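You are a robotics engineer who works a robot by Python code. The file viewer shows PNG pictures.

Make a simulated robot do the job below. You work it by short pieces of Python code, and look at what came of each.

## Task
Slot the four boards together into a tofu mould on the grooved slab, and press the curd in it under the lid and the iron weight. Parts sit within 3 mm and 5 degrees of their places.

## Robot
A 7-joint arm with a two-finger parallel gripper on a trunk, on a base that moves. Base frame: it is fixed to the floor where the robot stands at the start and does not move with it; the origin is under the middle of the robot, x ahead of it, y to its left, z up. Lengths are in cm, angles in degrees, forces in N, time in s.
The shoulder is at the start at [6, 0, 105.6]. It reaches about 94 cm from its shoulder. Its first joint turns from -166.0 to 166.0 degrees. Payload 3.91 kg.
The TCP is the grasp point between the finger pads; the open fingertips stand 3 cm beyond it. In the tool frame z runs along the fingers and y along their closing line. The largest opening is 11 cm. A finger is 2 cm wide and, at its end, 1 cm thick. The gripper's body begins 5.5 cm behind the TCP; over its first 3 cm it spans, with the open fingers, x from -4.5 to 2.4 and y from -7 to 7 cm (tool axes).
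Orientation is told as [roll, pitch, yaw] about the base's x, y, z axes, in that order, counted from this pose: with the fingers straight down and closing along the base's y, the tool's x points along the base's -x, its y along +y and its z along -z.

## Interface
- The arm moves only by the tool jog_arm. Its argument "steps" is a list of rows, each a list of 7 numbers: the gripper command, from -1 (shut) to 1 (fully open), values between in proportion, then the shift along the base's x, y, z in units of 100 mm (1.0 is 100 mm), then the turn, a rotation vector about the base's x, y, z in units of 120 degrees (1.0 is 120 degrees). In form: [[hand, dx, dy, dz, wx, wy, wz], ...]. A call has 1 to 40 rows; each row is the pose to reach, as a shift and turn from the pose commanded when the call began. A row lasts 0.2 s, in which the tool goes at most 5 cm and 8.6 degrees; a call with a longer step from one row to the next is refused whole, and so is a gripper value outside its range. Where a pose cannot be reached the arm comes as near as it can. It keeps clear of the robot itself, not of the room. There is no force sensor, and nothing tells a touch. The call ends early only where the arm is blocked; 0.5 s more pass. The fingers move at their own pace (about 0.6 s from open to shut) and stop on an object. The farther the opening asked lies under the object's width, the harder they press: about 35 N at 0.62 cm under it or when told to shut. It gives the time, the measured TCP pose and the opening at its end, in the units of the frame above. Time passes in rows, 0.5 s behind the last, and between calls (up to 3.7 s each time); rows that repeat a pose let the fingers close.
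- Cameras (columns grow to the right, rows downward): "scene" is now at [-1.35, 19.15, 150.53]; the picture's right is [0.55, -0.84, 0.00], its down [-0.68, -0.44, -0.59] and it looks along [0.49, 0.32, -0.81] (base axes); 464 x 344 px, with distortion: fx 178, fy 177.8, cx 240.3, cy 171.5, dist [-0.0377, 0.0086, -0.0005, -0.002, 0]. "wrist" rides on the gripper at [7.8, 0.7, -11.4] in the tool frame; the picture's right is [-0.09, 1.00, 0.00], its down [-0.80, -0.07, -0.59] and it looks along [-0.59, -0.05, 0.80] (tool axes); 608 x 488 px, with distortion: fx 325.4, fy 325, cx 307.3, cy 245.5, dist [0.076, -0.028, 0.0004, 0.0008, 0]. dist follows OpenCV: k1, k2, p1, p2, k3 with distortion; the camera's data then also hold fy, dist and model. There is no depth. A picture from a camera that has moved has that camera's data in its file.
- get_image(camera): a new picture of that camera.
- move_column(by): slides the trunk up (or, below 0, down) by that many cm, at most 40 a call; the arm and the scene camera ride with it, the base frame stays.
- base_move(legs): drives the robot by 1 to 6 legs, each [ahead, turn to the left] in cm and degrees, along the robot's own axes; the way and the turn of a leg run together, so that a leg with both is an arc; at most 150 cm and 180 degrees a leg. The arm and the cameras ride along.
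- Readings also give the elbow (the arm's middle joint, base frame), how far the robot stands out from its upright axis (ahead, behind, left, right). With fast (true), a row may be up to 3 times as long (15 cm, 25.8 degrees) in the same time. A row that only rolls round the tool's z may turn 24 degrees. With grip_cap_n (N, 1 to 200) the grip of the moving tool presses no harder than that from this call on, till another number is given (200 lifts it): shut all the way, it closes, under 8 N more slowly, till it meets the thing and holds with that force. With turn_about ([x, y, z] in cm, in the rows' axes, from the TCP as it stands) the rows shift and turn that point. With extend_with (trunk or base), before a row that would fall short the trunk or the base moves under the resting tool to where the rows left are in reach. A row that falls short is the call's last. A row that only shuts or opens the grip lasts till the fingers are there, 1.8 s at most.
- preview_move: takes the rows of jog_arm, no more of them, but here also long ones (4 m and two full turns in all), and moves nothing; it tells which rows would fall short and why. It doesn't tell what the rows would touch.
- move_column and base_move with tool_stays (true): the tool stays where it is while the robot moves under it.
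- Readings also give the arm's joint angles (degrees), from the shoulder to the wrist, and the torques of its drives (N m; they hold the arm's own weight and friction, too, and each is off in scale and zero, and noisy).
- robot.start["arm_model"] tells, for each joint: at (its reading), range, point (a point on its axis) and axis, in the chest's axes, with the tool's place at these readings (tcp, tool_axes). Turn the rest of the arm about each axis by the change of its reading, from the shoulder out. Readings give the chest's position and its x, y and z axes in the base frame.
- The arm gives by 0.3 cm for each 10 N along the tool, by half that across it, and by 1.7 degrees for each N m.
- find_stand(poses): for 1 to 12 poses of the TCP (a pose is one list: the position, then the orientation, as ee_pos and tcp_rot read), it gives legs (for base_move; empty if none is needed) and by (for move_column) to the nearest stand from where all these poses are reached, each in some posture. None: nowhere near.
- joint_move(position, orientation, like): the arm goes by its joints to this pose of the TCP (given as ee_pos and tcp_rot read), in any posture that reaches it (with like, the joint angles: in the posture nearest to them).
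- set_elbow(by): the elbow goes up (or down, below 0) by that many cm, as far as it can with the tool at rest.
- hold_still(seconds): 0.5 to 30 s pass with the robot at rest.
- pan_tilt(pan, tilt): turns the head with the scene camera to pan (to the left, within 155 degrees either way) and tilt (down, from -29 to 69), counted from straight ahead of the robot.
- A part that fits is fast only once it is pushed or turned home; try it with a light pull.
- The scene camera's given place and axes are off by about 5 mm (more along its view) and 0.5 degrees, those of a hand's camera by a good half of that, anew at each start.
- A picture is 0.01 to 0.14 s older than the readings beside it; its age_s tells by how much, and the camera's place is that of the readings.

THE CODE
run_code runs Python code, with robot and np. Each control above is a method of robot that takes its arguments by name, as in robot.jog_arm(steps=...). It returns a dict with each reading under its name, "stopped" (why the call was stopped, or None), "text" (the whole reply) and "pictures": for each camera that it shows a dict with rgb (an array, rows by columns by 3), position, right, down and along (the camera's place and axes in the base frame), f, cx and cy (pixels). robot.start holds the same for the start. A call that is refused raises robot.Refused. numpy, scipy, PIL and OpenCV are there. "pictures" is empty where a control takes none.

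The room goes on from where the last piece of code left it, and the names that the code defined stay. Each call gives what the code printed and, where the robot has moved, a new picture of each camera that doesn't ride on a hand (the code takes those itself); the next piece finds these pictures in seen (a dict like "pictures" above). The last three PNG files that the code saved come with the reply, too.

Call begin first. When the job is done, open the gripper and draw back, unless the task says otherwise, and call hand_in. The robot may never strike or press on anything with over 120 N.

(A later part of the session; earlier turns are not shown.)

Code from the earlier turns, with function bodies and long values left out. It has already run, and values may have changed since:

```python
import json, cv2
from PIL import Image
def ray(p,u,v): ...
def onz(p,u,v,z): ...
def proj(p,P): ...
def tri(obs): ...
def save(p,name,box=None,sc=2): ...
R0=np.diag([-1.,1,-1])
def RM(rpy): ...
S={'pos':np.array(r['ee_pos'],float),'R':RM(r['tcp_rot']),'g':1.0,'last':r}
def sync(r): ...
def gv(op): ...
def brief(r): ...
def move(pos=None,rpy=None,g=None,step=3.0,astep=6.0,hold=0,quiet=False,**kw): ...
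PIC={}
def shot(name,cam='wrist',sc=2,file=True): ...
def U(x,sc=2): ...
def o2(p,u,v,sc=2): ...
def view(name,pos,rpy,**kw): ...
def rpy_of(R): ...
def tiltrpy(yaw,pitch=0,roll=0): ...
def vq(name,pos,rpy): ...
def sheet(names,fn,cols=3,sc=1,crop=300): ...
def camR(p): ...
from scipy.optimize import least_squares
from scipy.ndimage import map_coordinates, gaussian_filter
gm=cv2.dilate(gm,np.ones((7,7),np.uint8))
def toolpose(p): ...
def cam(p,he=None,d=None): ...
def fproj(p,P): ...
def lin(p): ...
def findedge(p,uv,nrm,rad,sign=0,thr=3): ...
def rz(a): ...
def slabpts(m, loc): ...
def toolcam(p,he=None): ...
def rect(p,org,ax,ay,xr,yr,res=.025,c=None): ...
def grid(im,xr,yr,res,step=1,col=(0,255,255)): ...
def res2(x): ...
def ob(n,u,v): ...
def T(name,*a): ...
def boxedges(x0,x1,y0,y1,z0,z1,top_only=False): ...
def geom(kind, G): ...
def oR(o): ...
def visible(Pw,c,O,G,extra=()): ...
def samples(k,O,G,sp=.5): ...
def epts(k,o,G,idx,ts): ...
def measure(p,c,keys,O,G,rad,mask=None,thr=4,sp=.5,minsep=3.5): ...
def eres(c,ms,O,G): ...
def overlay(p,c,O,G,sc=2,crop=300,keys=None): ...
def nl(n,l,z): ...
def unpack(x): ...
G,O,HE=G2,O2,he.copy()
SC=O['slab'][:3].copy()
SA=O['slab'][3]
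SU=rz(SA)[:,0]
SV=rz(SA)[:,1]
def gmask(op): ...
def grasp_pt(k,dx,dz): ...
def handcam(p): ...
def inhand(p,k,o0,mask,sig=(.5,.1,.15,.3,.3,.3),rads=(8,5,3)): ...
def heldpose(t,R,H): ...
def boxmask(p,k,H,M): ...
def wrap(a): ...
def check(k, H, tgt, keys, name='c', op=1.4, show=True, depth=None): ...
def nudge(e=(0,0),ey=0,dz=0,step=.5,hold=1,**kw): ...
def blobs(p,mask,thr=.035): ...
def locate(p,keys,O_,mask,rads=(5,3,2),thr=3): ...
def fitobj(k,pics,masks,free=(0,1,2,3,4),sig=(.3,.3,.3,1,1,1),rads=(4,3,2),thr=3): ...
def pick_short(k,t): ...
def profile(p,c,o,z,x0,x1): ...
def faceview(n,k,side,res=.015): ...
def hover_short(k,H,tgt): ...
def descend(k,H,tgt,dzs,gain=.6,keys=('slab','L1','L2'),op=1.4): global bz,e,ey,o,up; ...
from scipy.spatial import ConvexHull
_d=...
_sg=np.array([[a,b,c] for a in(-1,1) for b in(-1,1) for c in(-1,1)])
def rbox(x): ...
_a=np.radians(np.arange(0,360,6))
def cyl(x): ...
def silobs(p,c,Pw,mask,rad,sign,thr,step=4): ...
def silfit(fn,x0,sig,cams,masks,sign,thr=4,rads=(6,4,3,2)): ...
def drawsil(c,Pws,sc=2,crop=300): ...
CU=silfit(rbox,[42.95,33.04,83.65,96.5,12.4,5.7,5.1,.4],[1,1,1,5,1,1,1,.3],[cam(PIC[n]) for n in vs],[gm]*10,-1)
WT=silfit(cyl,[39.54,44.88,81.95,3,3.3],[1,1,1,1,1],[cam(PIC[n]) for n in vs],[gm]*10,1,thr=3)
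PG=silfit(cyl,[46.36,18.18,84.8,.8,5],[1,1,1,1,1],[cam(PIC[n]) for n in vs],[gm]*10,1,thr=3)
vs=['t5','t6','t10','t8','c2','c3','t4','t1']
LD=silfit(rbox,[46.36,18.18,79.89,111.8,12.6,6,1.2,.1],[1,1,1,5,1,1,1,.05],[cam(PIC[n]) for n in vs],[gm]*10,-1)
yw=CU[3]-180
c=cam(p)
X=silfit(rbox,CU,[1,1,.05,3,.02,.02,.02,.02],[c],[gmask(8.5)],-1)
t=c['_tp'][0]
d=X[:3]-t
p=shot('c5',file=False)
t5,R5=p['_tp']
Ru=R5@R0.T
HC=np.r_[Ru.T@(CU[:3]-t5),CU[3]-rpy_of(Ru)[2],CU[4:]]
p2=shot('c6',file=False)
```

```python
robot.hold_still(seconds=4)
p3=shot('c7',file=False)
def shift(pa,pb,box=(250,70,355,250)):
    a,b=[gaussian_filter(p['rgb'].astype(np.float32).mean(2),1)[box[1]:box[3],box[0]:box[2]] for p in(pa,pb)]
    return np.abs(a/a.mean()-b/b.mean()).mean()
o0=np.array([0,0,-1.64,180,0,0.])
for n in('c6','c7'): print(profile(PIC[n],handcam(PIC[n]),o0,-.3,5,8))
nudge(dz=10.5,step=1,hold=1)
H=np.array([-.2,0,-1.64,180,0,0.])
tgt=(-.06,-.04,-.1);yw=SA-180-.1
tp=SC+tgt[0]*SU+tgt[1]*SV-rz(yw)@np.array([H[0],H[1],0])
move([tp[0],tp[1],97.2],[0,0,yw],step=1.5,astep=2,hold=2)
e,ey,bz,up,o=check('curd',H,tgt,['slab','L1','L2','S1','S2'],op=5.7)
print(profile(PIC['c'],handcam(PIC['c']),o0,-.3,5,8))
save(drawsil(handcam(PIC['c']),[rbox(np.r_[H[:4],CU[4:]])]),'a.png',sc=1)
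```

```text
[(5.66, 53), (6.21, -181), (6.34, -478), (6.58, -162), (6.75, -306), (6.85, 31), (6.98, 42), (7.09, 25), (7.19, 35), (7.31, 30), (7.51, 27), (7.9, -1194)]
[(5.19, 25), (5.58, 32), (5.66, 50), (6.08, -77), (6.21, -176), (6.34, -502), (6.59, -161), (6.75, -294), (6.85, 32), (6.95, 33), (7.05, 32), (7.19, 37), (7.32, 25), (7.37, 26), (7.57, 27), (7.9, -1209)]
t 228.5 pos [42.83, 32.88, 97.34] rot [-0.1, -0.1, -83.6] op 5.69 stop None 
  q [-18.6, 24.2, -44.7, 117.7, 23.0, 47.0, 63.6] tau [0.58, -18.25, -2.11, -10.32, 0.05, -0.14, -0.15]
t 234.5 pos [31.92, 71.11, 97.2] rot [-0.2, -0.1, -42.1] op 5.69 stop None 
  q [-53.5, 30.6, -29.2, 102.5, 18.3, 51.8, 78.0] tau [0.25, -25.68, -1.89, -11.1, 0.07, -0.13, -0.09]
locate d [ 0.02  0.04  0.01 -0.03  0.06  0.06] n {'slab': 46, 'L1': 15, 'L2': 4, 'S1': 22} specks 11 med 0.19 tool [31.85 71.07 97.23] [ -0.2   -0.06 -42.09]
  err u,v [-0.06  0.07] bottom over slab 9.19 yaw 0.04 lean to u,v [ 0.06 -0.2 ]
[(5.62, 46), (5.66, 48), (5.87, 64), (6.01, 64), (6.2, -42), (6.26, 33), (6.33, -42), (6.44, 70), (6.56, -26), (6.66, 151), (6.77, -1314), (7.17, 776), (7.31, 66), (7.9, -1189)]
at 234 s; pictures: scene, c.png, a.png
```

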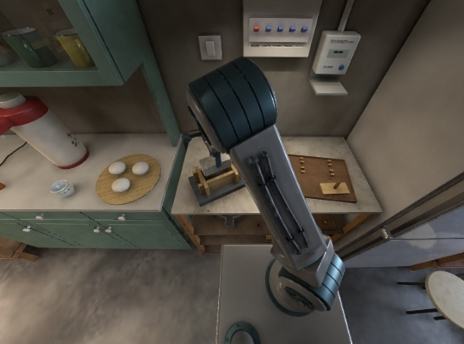

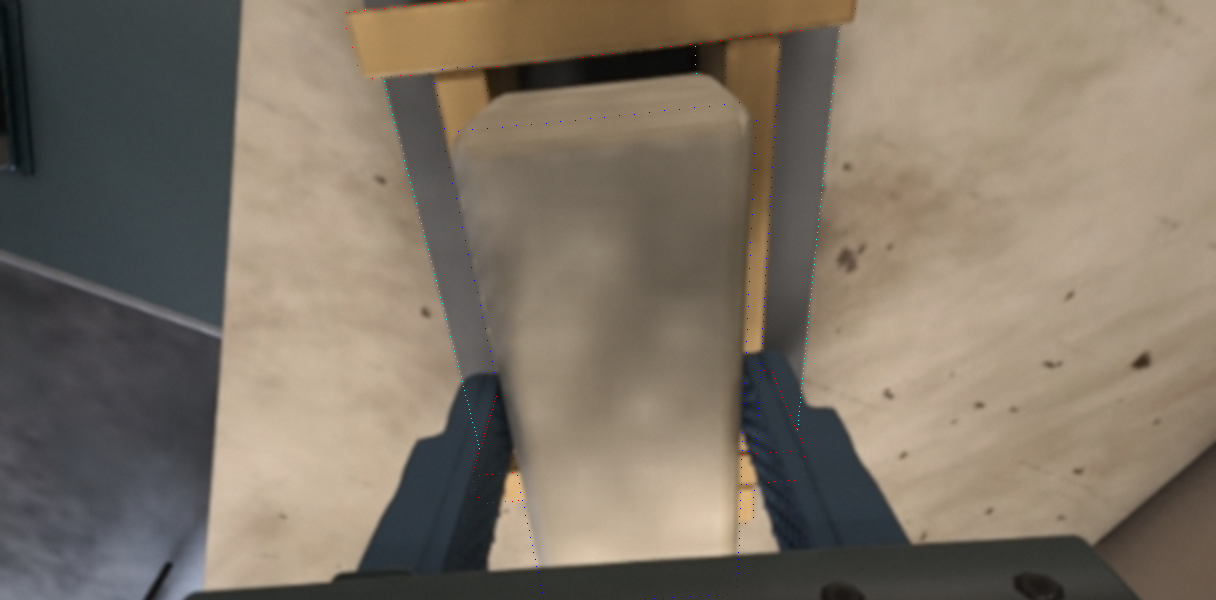

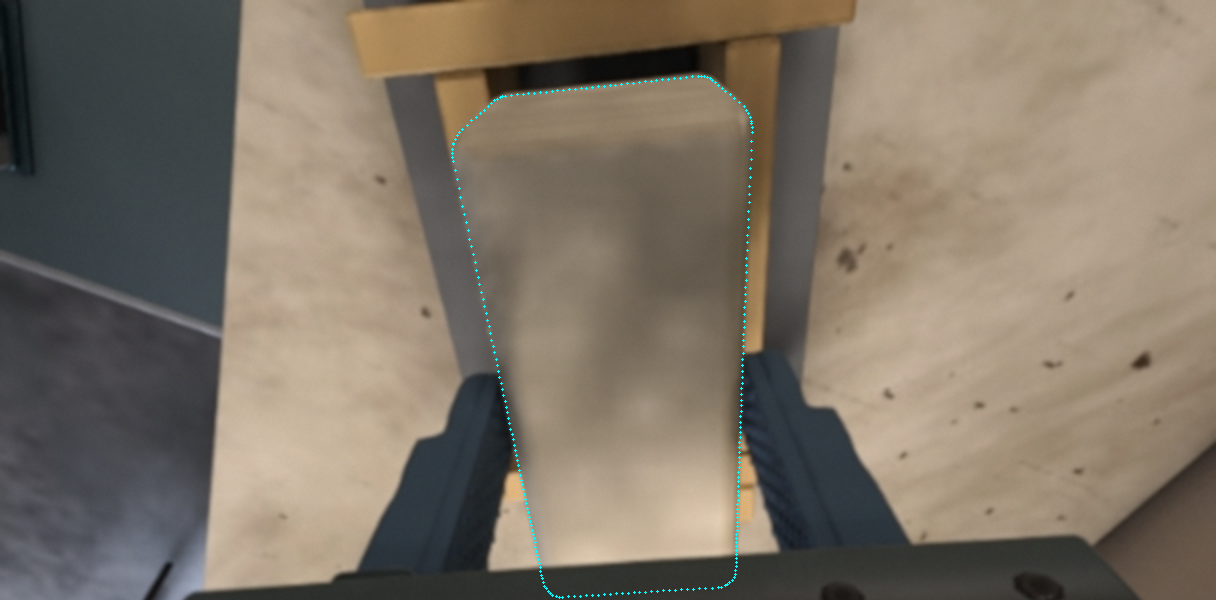

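```python
descend('curd',H,tgt,[-1.5,-1.2,-1.5,-1.3],keys=('slab','L1','L2','S1','S2'),op=5.7); brief(S['last'])
```

```text
locate d [ 0.09 -0.08  0.02  0.04  0.01 -0.02] n {'slab': 42, 'L1': 9, 'L2': 5, 'S1': 24} specks 11 med 0.19 tool [31.84 71.22 95.75] [ -0.17  -0.06 -42.14]
  err u,v [ 0.04 -0.04] bottom over slab 7.71 yaw -0.01 lean to u,v [ 0.06 -0.17]
  tau [-0.31, -25.24, -1.78, -10.46, 0.07, -0.11, -0.02]
locate d [0.04 0.01 0.07 0.09 0.02 0.01] n {'slab': 43, 'L1': 9, 'L2': 16, 'S1': 23} specks 11 med 0.17 tool [31.87 71.19 94.59] [ -0.13  -0.03 -42.11]
  err u,v [ 0.   -0.04] bottom over slab 6.55 yaw 0.02 lean to u,v [ 0.03 -0.13]
  tau [-0.14, -25.47, -2.15, -10.78, 0.02, -0.09, -0.03]
locate d [ 0.1  -0.06  0.06  0.1   0.11 -0.03] n {'slab': 41, 'L1': 8, 'L2': 14, 'S1': 24} specks 9 med 0.18 tool [31.88 71.08 93.02] [ -0.11   0.02 -42.16]
  err u,v [-0.06  0.03] bottom over slab 4.98 yaw -0.03 lean to u,v [-0.02 -0.11]
  tau [-0.36, -26.02, -1.73, -10.33, 0.03, -0.09, -0.05]
locate d [ 0.04  0.01 -0.05  0.09  0.05  0.01] n {'slab': 39, 'L1': 9, 'L2': 13, 'S1': 14} specks 8 med 0.22 tool [31.86 71.17 91.76] [ -0.11   0.01 -42.13]
  err u,v [ 0.   -0.03] bottom over slab 3.72 yaw -0.00 lean to u,v [-0.01 -0.11]
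  tau [-0.25, -26.7, -2.57, -10.13, -0.02, -0.01, 0.0]
t 239.5 pos [31.9, 71.22, 91.8] rot [-0.2, -0.1, -42.1] op 5.69 stop None 
  q [-51.5, 35.5, -26.5, 104.5, 21.4, 45.1, 75.7] tau [-0.25, -26.7, -2.57, -10.13, -0.02, -0.01, 0.0]
at 239 s; pictures: scene, c.png
```

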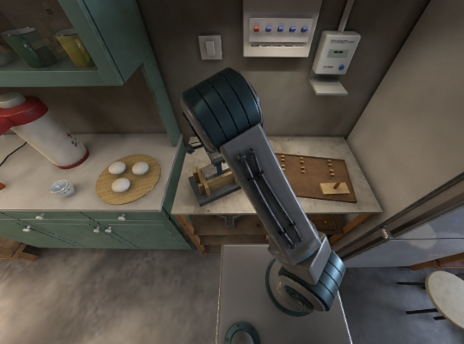

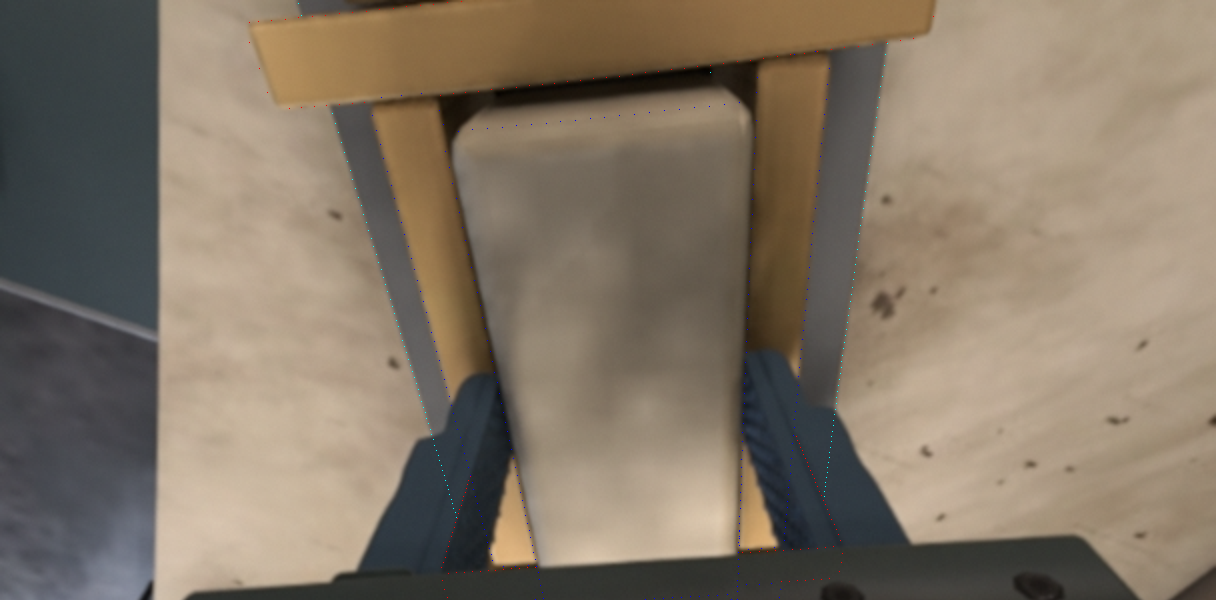

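```python
descend('curd',H,tgt,[-.6],keys=('slab','L1','L2','S1','S2'),op=5.7); brief(S['last'])
seq=[]
for cap in(6,4.5,3.6,3.0,2.6,2.3,2.1,1.9,1.7,1.5,1.3,1.15,1.0):
    r=move(hold=3,quiet=True,grip_cap_n=cap)
    p=shot('k',file=False);seq.append(p['rgb'][:300,170:440])
    print(cap,r['opening'],r['time_s'],round(shift(PIC['c'],p),3))
    if r['opening']<5.4: break
while len(seq)%5: seq.append(0*seq[0])
save(np.vstack([np.hstack(seq[i:i+5]) for i in range(0,len(seq),5)]),'a.png',sc=1.2)
```

```text
locate d [ 0.11 -0.05 -0.01  0.09  0.11  0.01] n {'slab': 38, 'L1': 7, 'L2': 13, 'S1': 14} specks 8 med 0.23 tool [31.8  71.05 91.16] [ -0.15   0.02 -42.11]
  err u,v [-0.03  0.1 ] bottom over slab 3.12 yaw 0.02 lean to u,v [-0.02 -0.15]
  tau [-0.23, -26.55, -1.8, -9.69, 0.07, -0.05, -0.04]
t 240.2 pos [31.71, 71.15, 91.14] rot [-0.2, -0.1, -42.1] op 5.69 stop None 
  q [-51.2, 36.0, -26.2, 104.9, 21.7, 44.2, 75.3] tau [-0.23, -26.55, -1.8, -9.69, 0.07, -0.05, -0.04]
6 5.69 241.0 0.01
4.5 5.69 241.9 0.009
3.6 5.68 242.8 0.009
3.0 5.68 243.7 0.01
2.6 5.68 244.6 0.01
2.3 5.68 245.5 0.008
2.1 5.68 246.4 0.01
1.9 5.68 247.3 0.009
1.7 5.68 248.2 0.01
1.5 5.68 249.1 0.011
1.3 5.68 250.0 0.011
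1.15 5.68 250.9 0.011
1.0 5.68 251.8 0.01
at 252 s; pictures: scene, c.png, a.png
```

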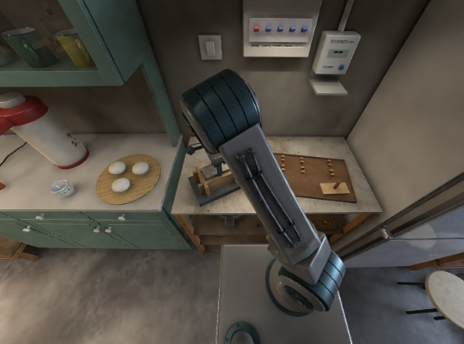

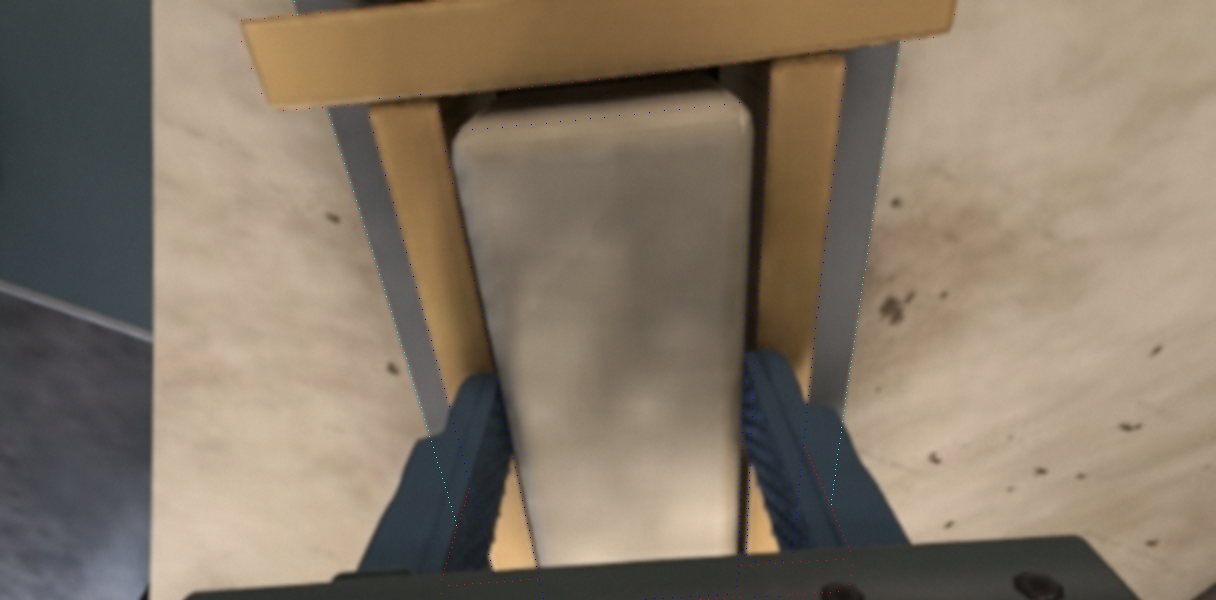

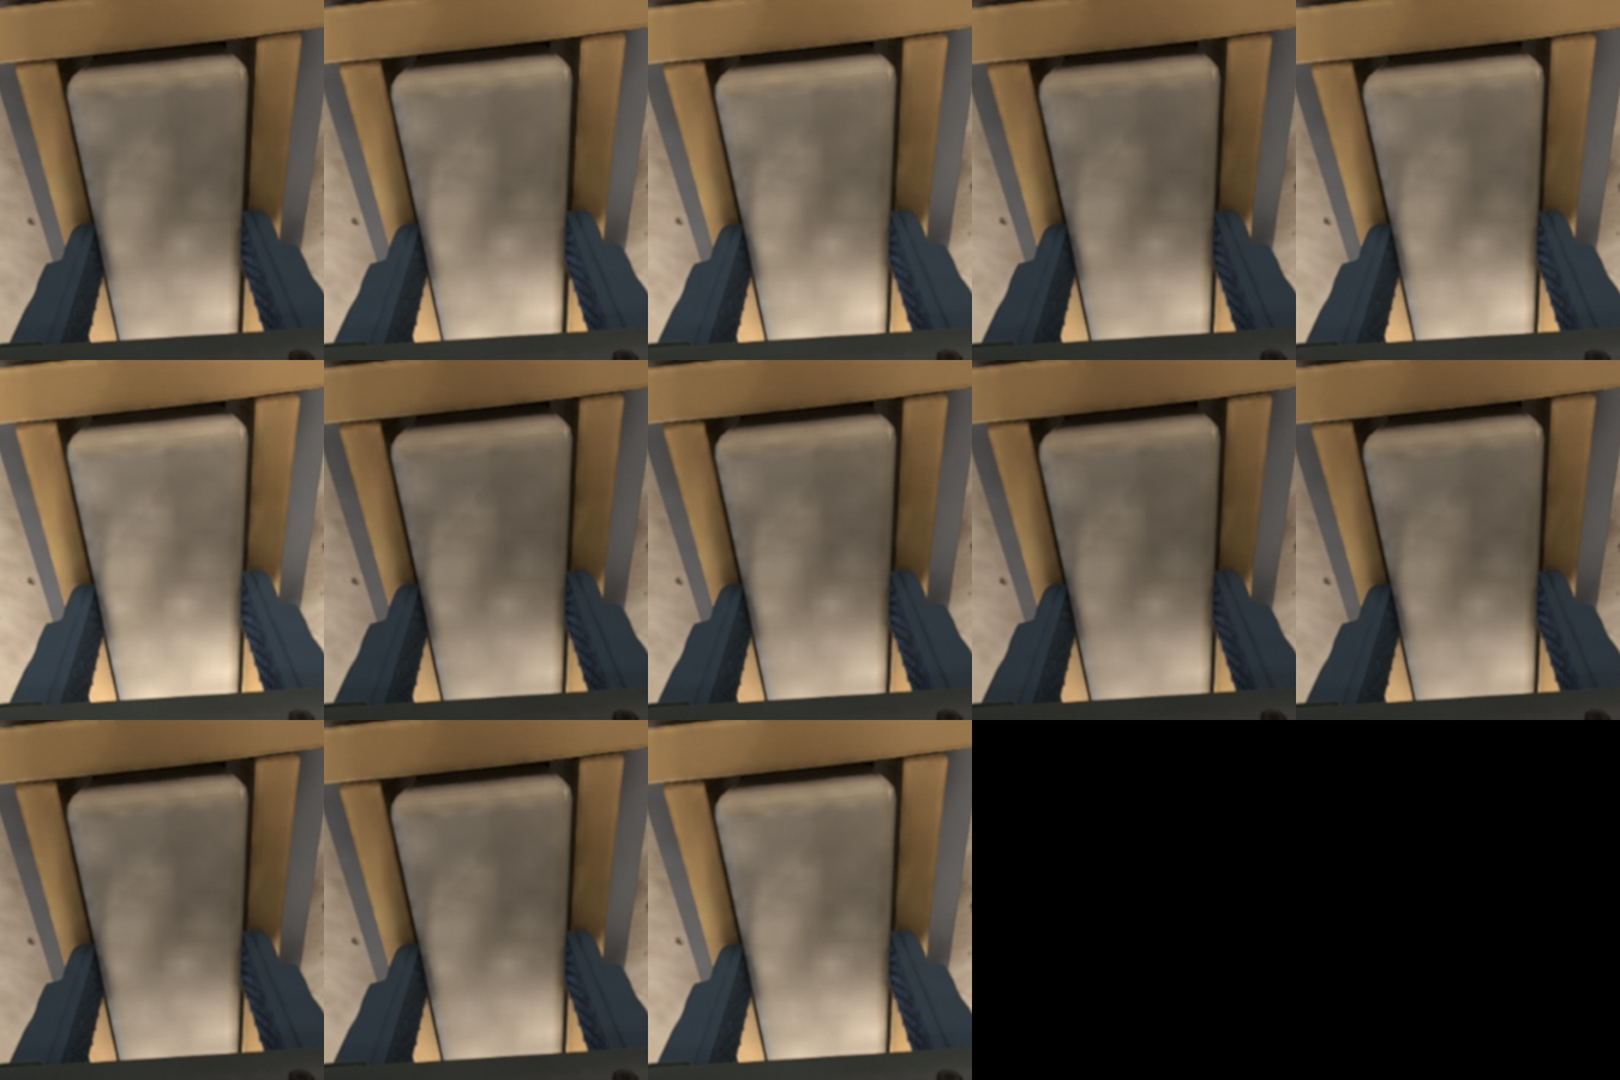

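```python
move(hold=4,quiet=True,grip_cap_n=8)
nudge(dz=6.2,step=.7,quiet=True)
yw=CU[3]-180
move([CU[0],CU[1],97.3],[0,0,yw],step=1.5,astep=2,hold=1,quiet=True)
move([CU[0],CU[1],86.6],step=1.2,hold=1)
p=shot('c8',file=False)
move([CU[0],CU[1],85.65],step=.2,hold=2)
p2=shot('c9',file=False)
save(np.vstack([drawsil(handcam(a),[rbox(np.r_[H[:4],CU[4:]])]) for a in(p,p2)]),'a.png',sc=1)
```

```text
t 263.4 pos [42.78, 33.01, 86.67] rot [-0.3, 0.1, -83.5] op 5.71 stop None 
  q [-9.2, 35.6, -33.6, 121.0, 35.8, 33.6, 52.9] tau [-0.28, -23.47, -3.14, -7.85, -0.02, 0.06, -0.03]
t 264.8 pos [42.91, 33.16, 85.52] rot [-0.3, 0.1, -83.5] op 5.71 stop None 
  q [-8.2, 36.8, -32.5, 120.8, 36.9, 32.6, 52.1] tau [-0.69, -22.72, -2.7, -6.85, -0.06, -0.09, 0.04]
at 265 s; pictures: scene, a.png
```

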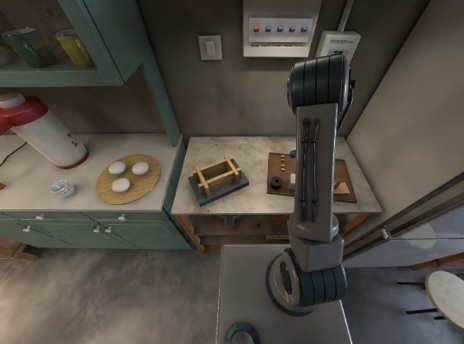

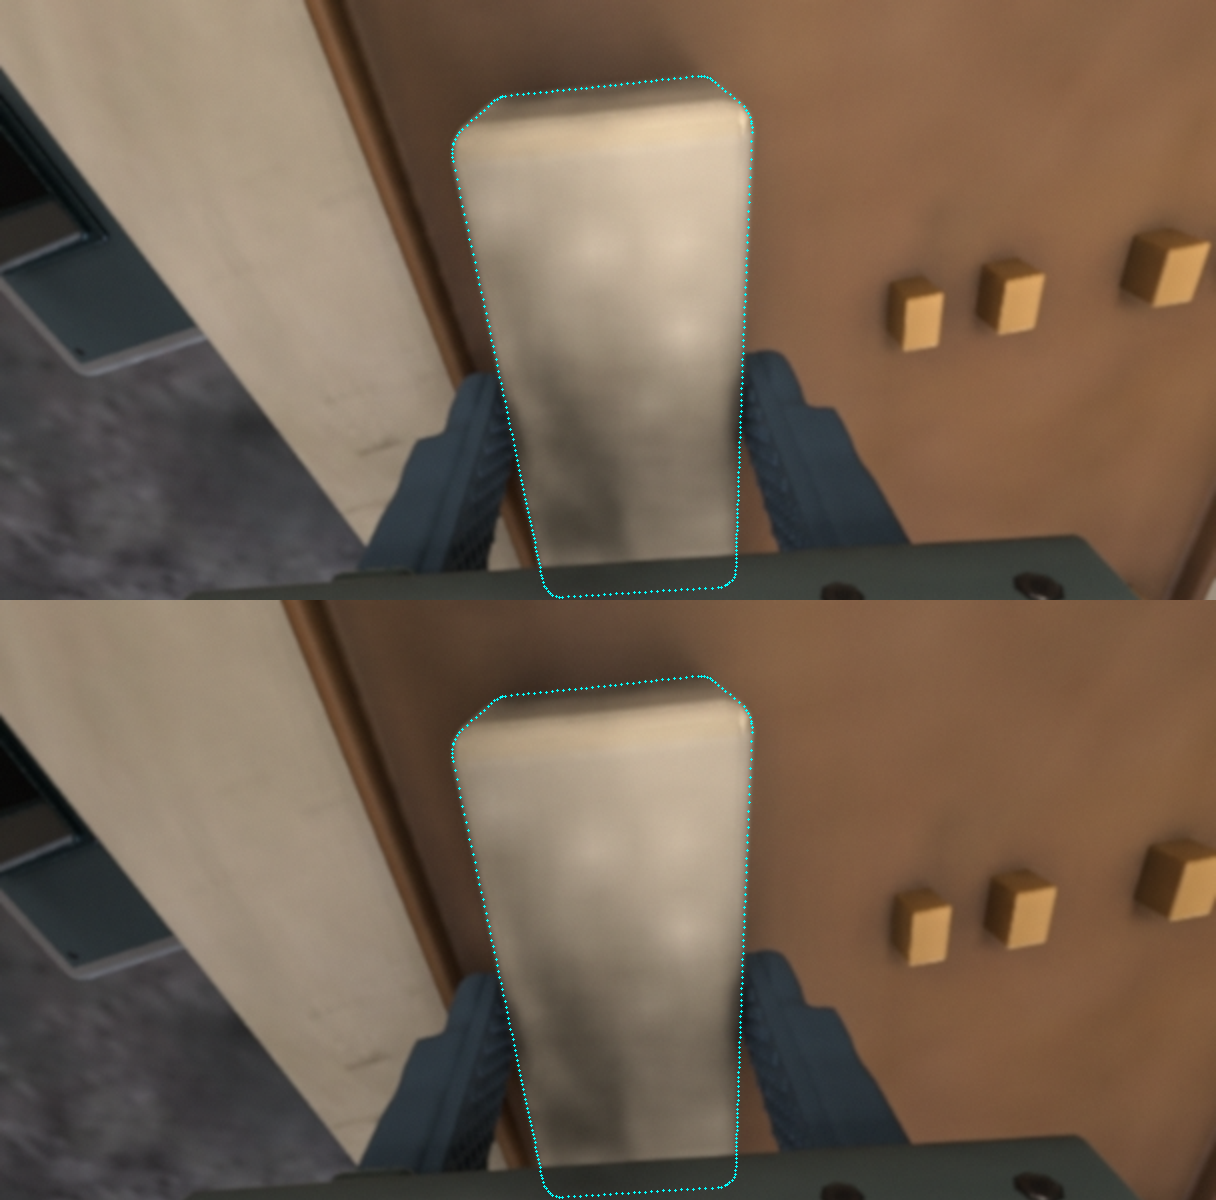

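```python
move(g=gv(6.8),hold=2,quiet=True)
d=rz(CU[3])[:,0]*.2
move(S['pos']+d+np.array([0,0,.7]),step=.3,hold=1)
r=move(g=-1,hold=5,grip_cap_n=8)
p=shot('c5',file=False)
nudge(dz=1.2,step=.3,hold=3); robot.hold_still(seconds=3)
p2=shot('c6',file=False)
H=np.array([0,0,-2.3,180,0,0.])
save(np.vstack([drawsil(handcam(a),[rbox(np.r_[H[:4],CU[4:]])]) for a in(p,p2)]),'a.png',sc=1)
```

```text
t 266.8 pos [42.96, 33.16, 86.4] rot [-0.3, 0.1, -83.5] op 6.78 stop None 
  q [-9.2, 36.0, -33.3, 120.9, 36.0, 33.3, 53.0] tau [-0.72, -22.06, -2.61, -5.55, 0.01, 0.05, -0.04]
t 269.2 pos [42.98, 33.19, 86.4] rot [-0.3, 0.0, -83.5] op 5.68 stop None 
  q [-9.2, 36.1, -33.3, 120.8, 36.0, 33.4, 53.1] tau [-0.33, -21.75, -2.15, -6.04, 0.03, -0.1, -0.15]
t 270.9 pos [42.8, 33.35, 87.64] rot [-0.3, 0.0, -83.5] op 5.68 stop None 
  q [-10.4, 34.7, -34.7, 120.6, 34.5, 35.0, 54.4] tau [-0.14, -21.98, -2.61, -7.69, 0.02, -0.13, -0.05]
at 274 s; pictures: scene, a.png
```

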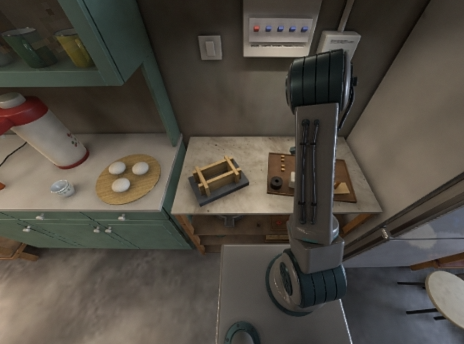

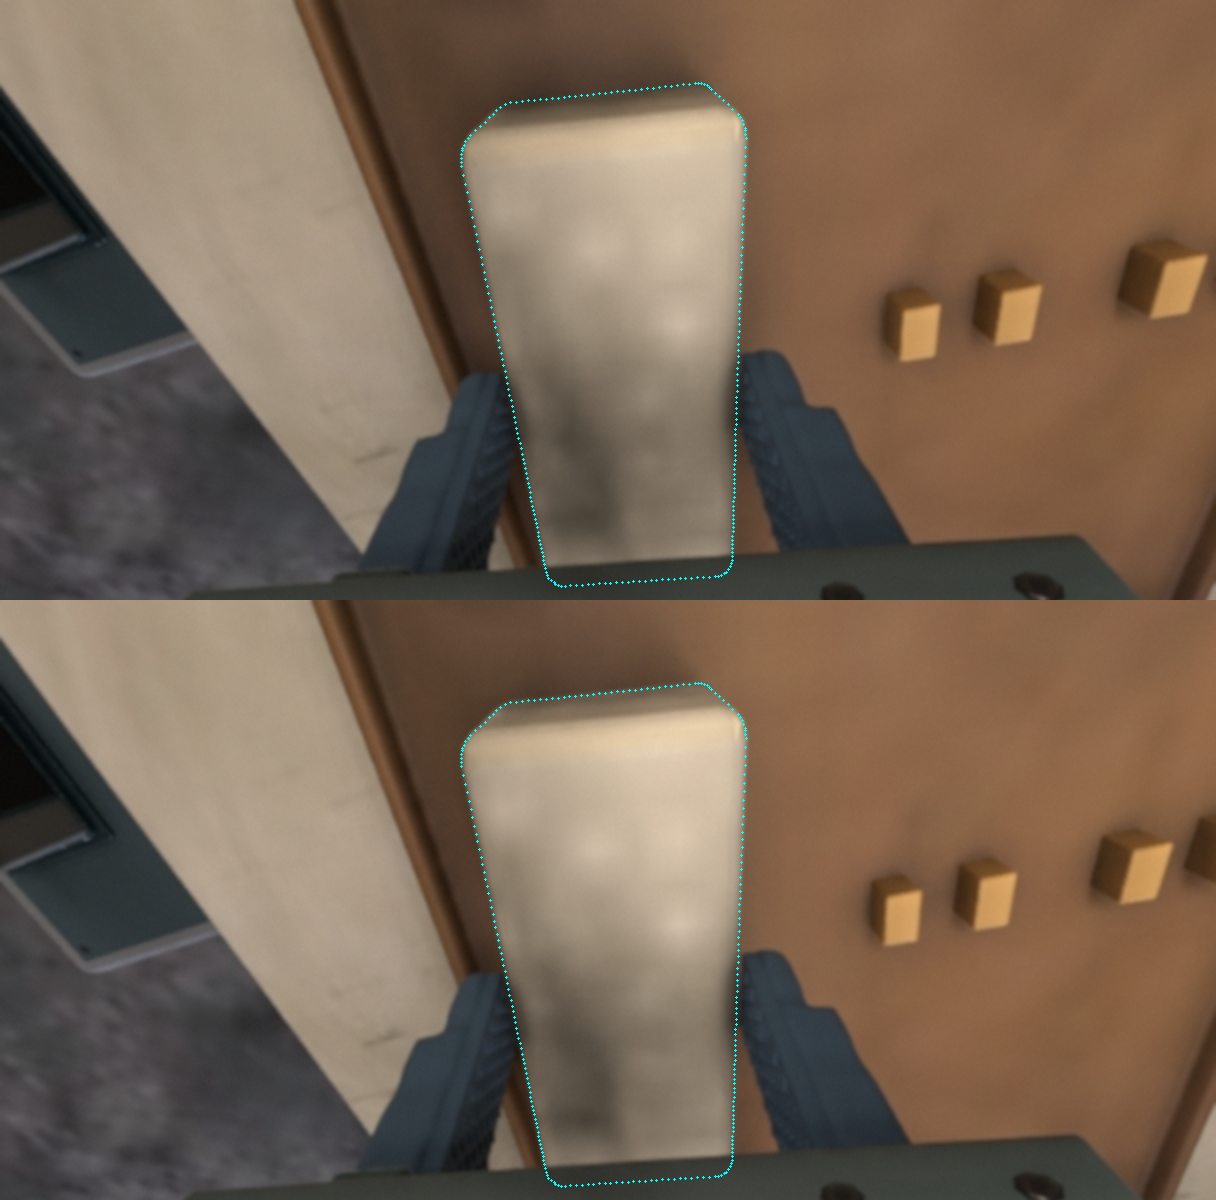

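```python
move([S['pos'][0],S['pos'][1],97.6],step=1,hold=1,quiet=True)
yw=SA-180-.1
tp=SC+tgt[0]*SU+tgt[1]*SV-rz(yw)@np.array([H[0],H[1],0])
move([tp[0],tp[1],97.6],[0,0,yw],step=1.2,astep=2,hold=2)
K5=('slab','L1','L2','S1','S2')
e,ey,bz,up,o=check('curd',H,tgt,K5,op=5.7,show=False)
save(drawsil(handcam(PIC['c']),[rbox(np.r_[H[:4],CU[4:]])]),'a.png',sc=1)
descend('curd',H,tgt,[-1.3,-1.5,-1.6,-1.3],keys=K5,op=5.7); brief(S['last'])
```

```text
t 283.6 pos [31.79, 71.3, 97.77] rot [-0.1, 0.0, -42.1] op 5.68 stop None 
  q [-52.9, 30.2, -28.2, 102.2, 17.5, 52.1, 78.8] tau [-0.04, -25.22, -1.25, -11.13, 0.06, -0.12, -0.05]
locate d [ 0.03  0.01 -0.05 -0.03  0.07 -0.09] n {'slab': 43, 'L1': 17, 'L2': 4, 'S1': 21} specks 11 med 0.21 tool [31.8  71.26 97.61] [ -0.17  -0.01 -42.17]
  err u,v [-0.09 -0.05] bottom over slab 8.91 yaw -0.04 lean to u,v [ 0.01 -0.17]
locate d [ 0.02 -0.11  0.1  -0.02  0.07  0.03] n {'slab': 43, 'L1': 13, 'L2': 13, 'S1': 22} specks 11 med 0.14 tool [31.74 71.24 96.39] [ -0.07   0.03 -42.11]
  err u,v [-0.06 -0.  ] bottom over slab 7.69 yaw 0.02 lean to u,v [-0.03 -0.07]
  tau [-0.31, -25.07, -1.55, -10.92, 0.02, -0.11, -0.02]
locate d [-0.03  0.02  0.03  0.05  0.1  -0.01] n {'slab': 43, 'L1': 10, 'L2': 18, 'S1': 12, 'S2': 3} specks 11 med 0.18 tool [31.56 71.31 94.83] [ -0.09   0.05 -42.14]
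  err u,v [0.12 0.06] bottom over slab 6.13 yaw -0.01 lean to u,v [-0.05 -0.09]
  tau [-0.45, -25.95, -1.97, -11.15, 0.0, 0.03, -0.02]
locate d [ 0.05 -0.1   0.02  0.09  0.16 -0.  ] n {'slab': 41, 'L1': 7, 'L2': 16, 'S1': 11, 'S2': 2} specks 9 med 0.18 tool [31.65 71.3  93.29] [ -0.07   0.09 -42.11]
  err u,v [0.05 0.01] bottom over slab 4.59 yaw 0.02 lean to u,v [-0.09 -0.07]
  tau [-0.49, -25.48, -2.17, -10.62, -0.05, -0.01, -0.01]
locate d [ 0.13 -0.01 -0.01  0.08  0.09  0.  ] n {'slab': 40, 'L1': 7, 'L2': 13, 'S1': 23} specks 8 med 0.22 tool [31.81 71.16 91.91] [ -0.06   0.09 -42.13]
  err u,v [-0.16  0.01] bottom over slab 3.21 yaw -0.00 lean to u,v [-0.09 -0.06]
  tau [-0.73, -26.62, -2.15, -10.29, -0.04, 0.0, 0.04]
t 288.8 pos [31.69, 71.27, 91.98] rot [-0.1, 0.0, -42.1] op 5.68 stop None 
  q [-51.9, 35.6, -27.0, 104.6, 21.9, 45.1, 75.3] tau [-0.73, -26.62, -2.15, -10.29, -0.04, 0.0, 0.04]
at 289 s; pictures: scene, a.png, c.png
```

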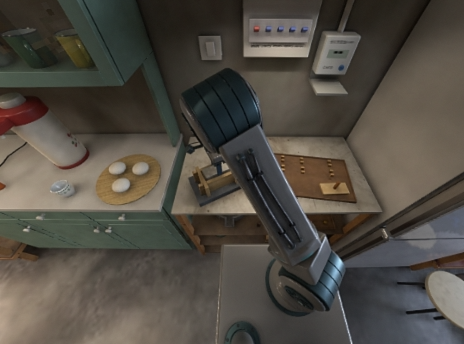

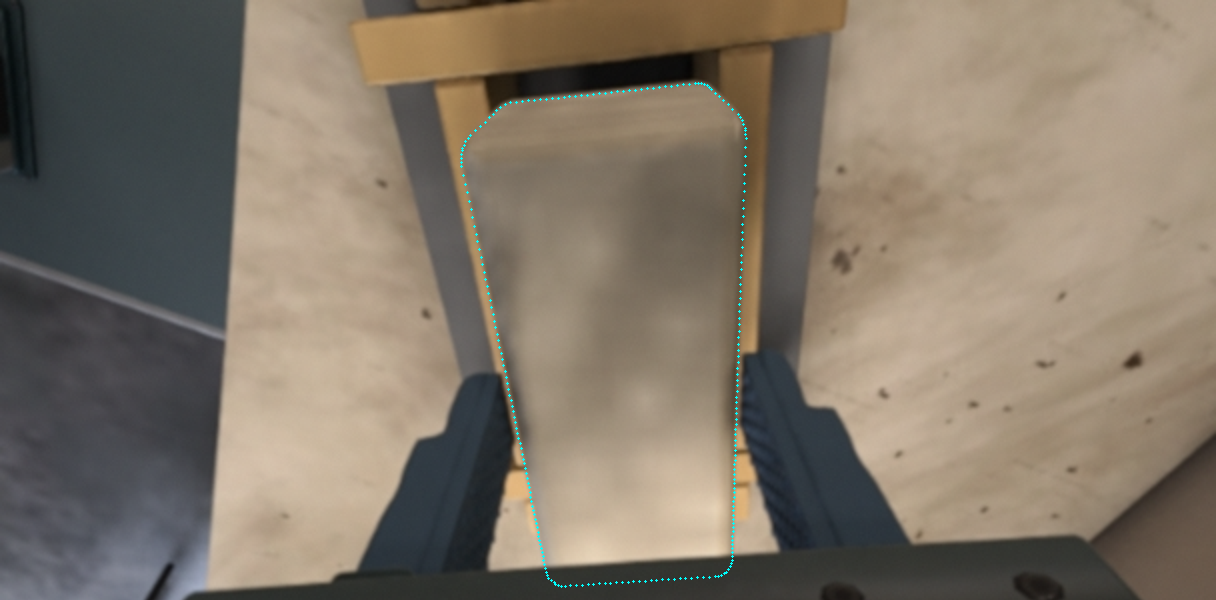

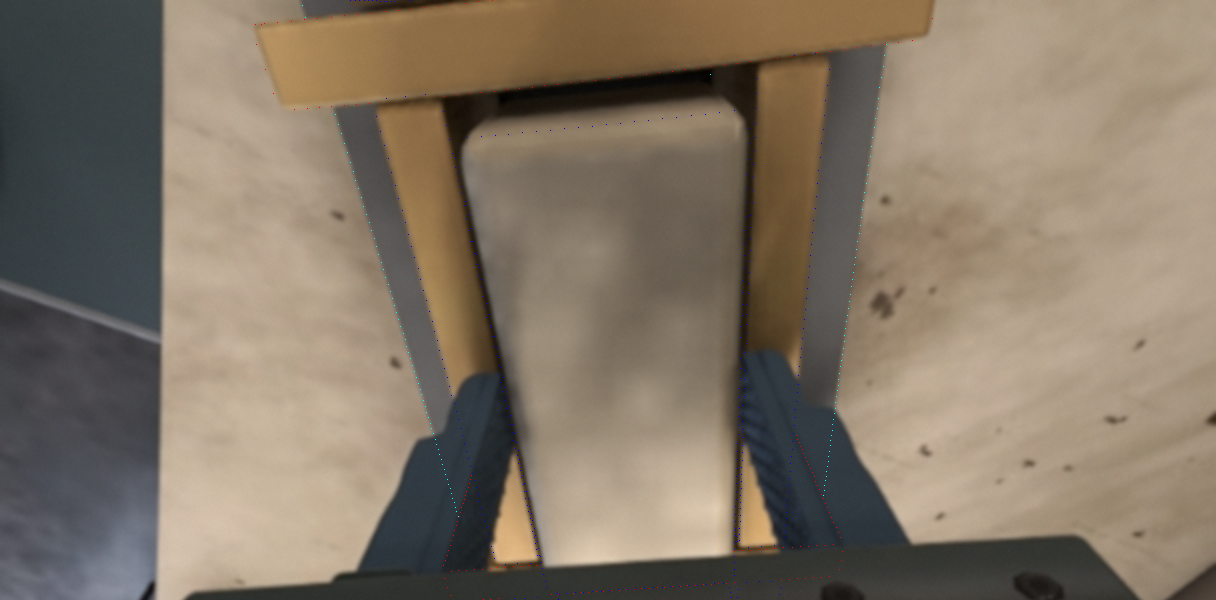

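```python
descend('curd',H,tgt,[-.5,-.3],keys=K5,op=5.7,gain=.5); brief(S['last'])
```

```text
locate d [ 0.07 -0.02  0.    0.12  0.06  0.01] n {'slab': 38, 'L1': 6, 'L2': 19, 'S1': 11} specks 8 med 0.19 tool [31.69 71.25 91.46] [ -0.05   0.1  -42.14]
  err u,v [-0.    0.02] bottom over slab 2.76 yaw -0.01 lean to u,v [-0.1  -0.05]
  tau [-0.26, -25.75, -2.12, -9.65, 0.0, -0.1, 0.03]
locate d [ 0.12 -0.05  0.04  0.13  0.05  0.02] n {'slab': 38, 'L1': 12, 'L2': 13, 'S1': 12} specks 8 med 0.2 tool [31.72 71.22 91.12] [ -0.05   0.11 -42.11]
  err u,v [-0.05  0.02] bottom over slab 2.42 yaw 0.02 lean to u,v [-0.11 -0.05]
  tau [-0.11, -26.49, -2.22, -9.85, 0.07, -0.12, -0.04]
t 289.9 pos [31.59, 71.4, 91.1] rot [-0.1, 0.0, -42.1] op 5.68 stop None 
  q [-51.6, 36.4, -26.5, 104.8, 22.4, 44.1, 75.0] tau [-0.11, -26.49, -2.22, -9.85, 0.07, -0.12, -0.04]
at 290 s; pictures: scene, c.png
```

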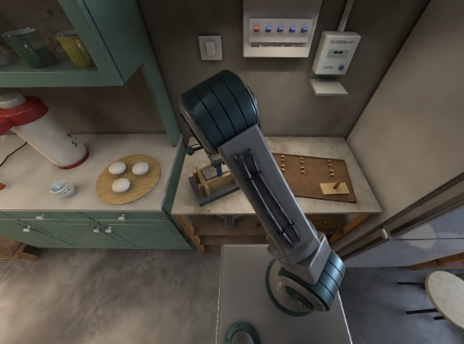

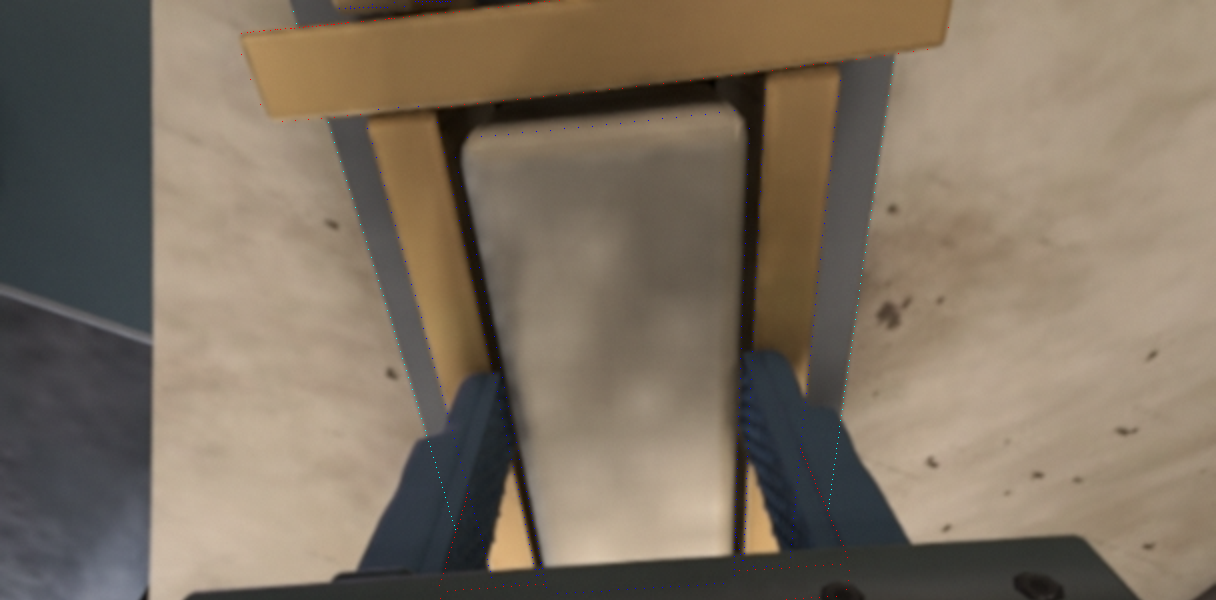

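```python
move(g=gv(6.1),hold=4)
p0=shot('c9',file=False)
nudge(dz=3,step=1,quiet=True)
q=SC+1*SU
move([q[0],q[1],99],[0,0,SA-180],g=1,hold=2,quiet=True)
p=shot('m6',file=False);cam(p);locate(p,K5,O,gm)
q=SC-2*SV
move([q[0],q[1],99],[0,0,SA-90],g=1,hold=2,quiet=True)
p2=shot('m7',file=False);cam(p2);locate(p2,K5,O,gm)
X=np.r_[SC[:2]-.06*SU[:2]-.04*SV[:2],86.4,SA,CU[4:]]
save(p0,'b.png',box=(0,0,608,300))
xr=(-11,11);yr=(-7,7)
save(np.vstack([np.hstack([grid(rect(a,SC+[0,0,5.2],SU,SV,xr,yr,.025),xr,yr,.025) for a in(p,p2)]),np.hstack([cv2.resize(a['rgb'][:300,70:540],(880,560)) for a in(p,p2)])]),'a.png',sc=1)
```

```text
t 291.3 pos [31.58, 71.4, 91.1] rot [-0.1, 0.0, -42.1] op 6.1 stop None 
  q [-51.6, 36.4, -26.5, 104.8, 22.4, 44.1, 75.0] tau [-0.34, -24.25, -1.77, -8.61, 0.05, -0.1, -0.01]
locate d [ 0.01 -0.06  0.07  0.01  0.   -0.02] n {'slab': 88, 'L1': 46, 'L2': 52, 'S1': 43, 'S2': 58} specks 11 med 0.21 tool [30.88 71.75 99.15] [ -0.14  -0.06 -42.15]
locate d [ 0.04  0.07  0.03 -0.08  0.11  0.08] n {'slab': 57, 'L1': 53, 'L2': 65, 'S1': 63, 'S2': 55} specks 12 med 0.3 tool [32.99 72.84 99.02] [ 0.12  0.14 48.13]
at 297 s; pictures: scene, b.png, a.png
```

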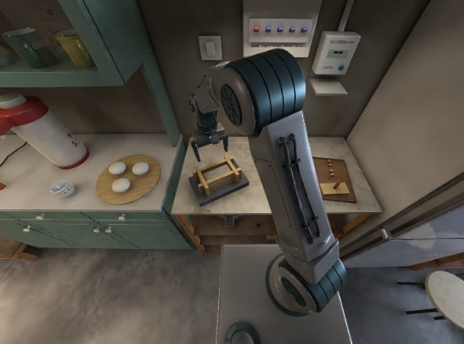

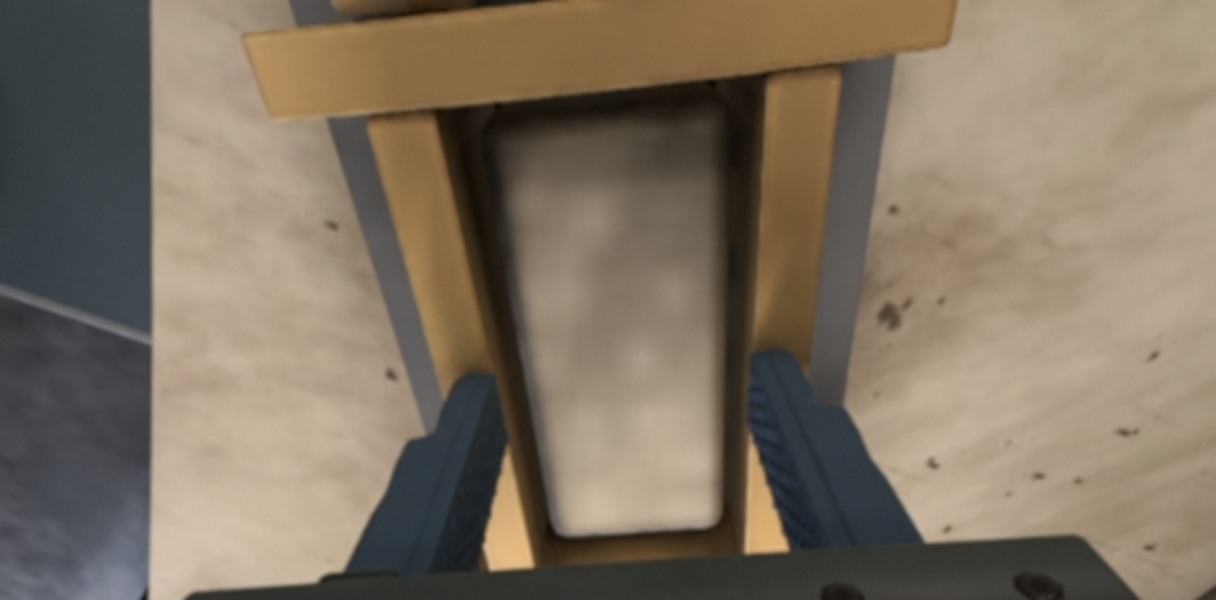

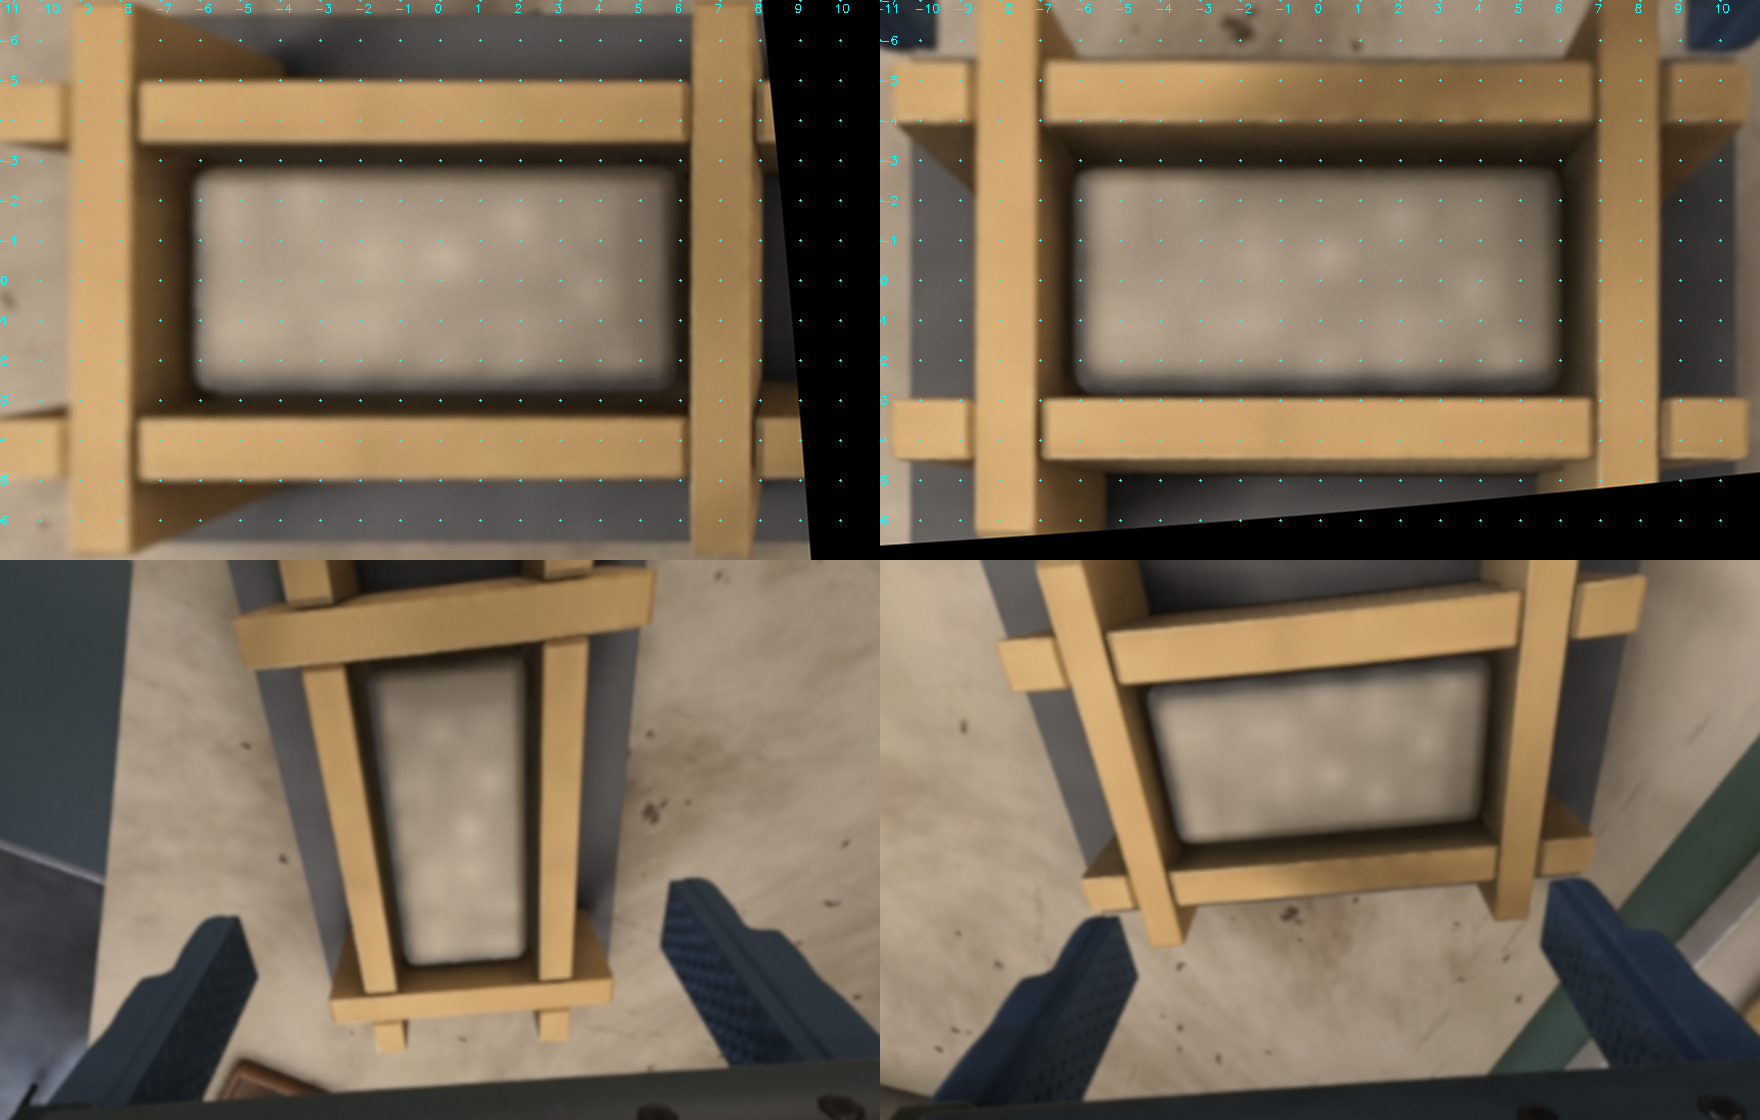

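```python
O['curd']=np.r_[X[:4],0,0]
O['lid'][2]=79.93
yw=O['lid'][3]-180;gp=O['lid'][:3]
move([gp[0],gp[1],99],[0,0,yw],g=gv(4),quiet=True)
move([gp[0],gp[1],89.5],step=2,hold=2)
p=shot('l1',file=False);cam(p)
t,R=locate(p,['lid'],O,gmask(4))
save(overlay(p,cam(p),O,G,keys=['lid']),'a.png',sc=1)
```

```text
t 302.7 pos [46.38, 18.25, 89.48] rot [-0.2, 0.0, -68.3] op 4.07 stop None 
  q [8.8, 38.4, -36.0, 109.5, 32.3, 42.7, 24.5] tau [-0.17, -23.76, -2.63, -7.12, 0.09, -0.2, -0.02]
locate d [ 0.1   0.02  0.01  0.01 -0.02  0.02] n {'lid': 6} specks 0 med 0.79 tool [46.44 18.18 89.48] [ -0.14  -0.07 -68.34]
at 303 s; pictures: scene, a.png
```

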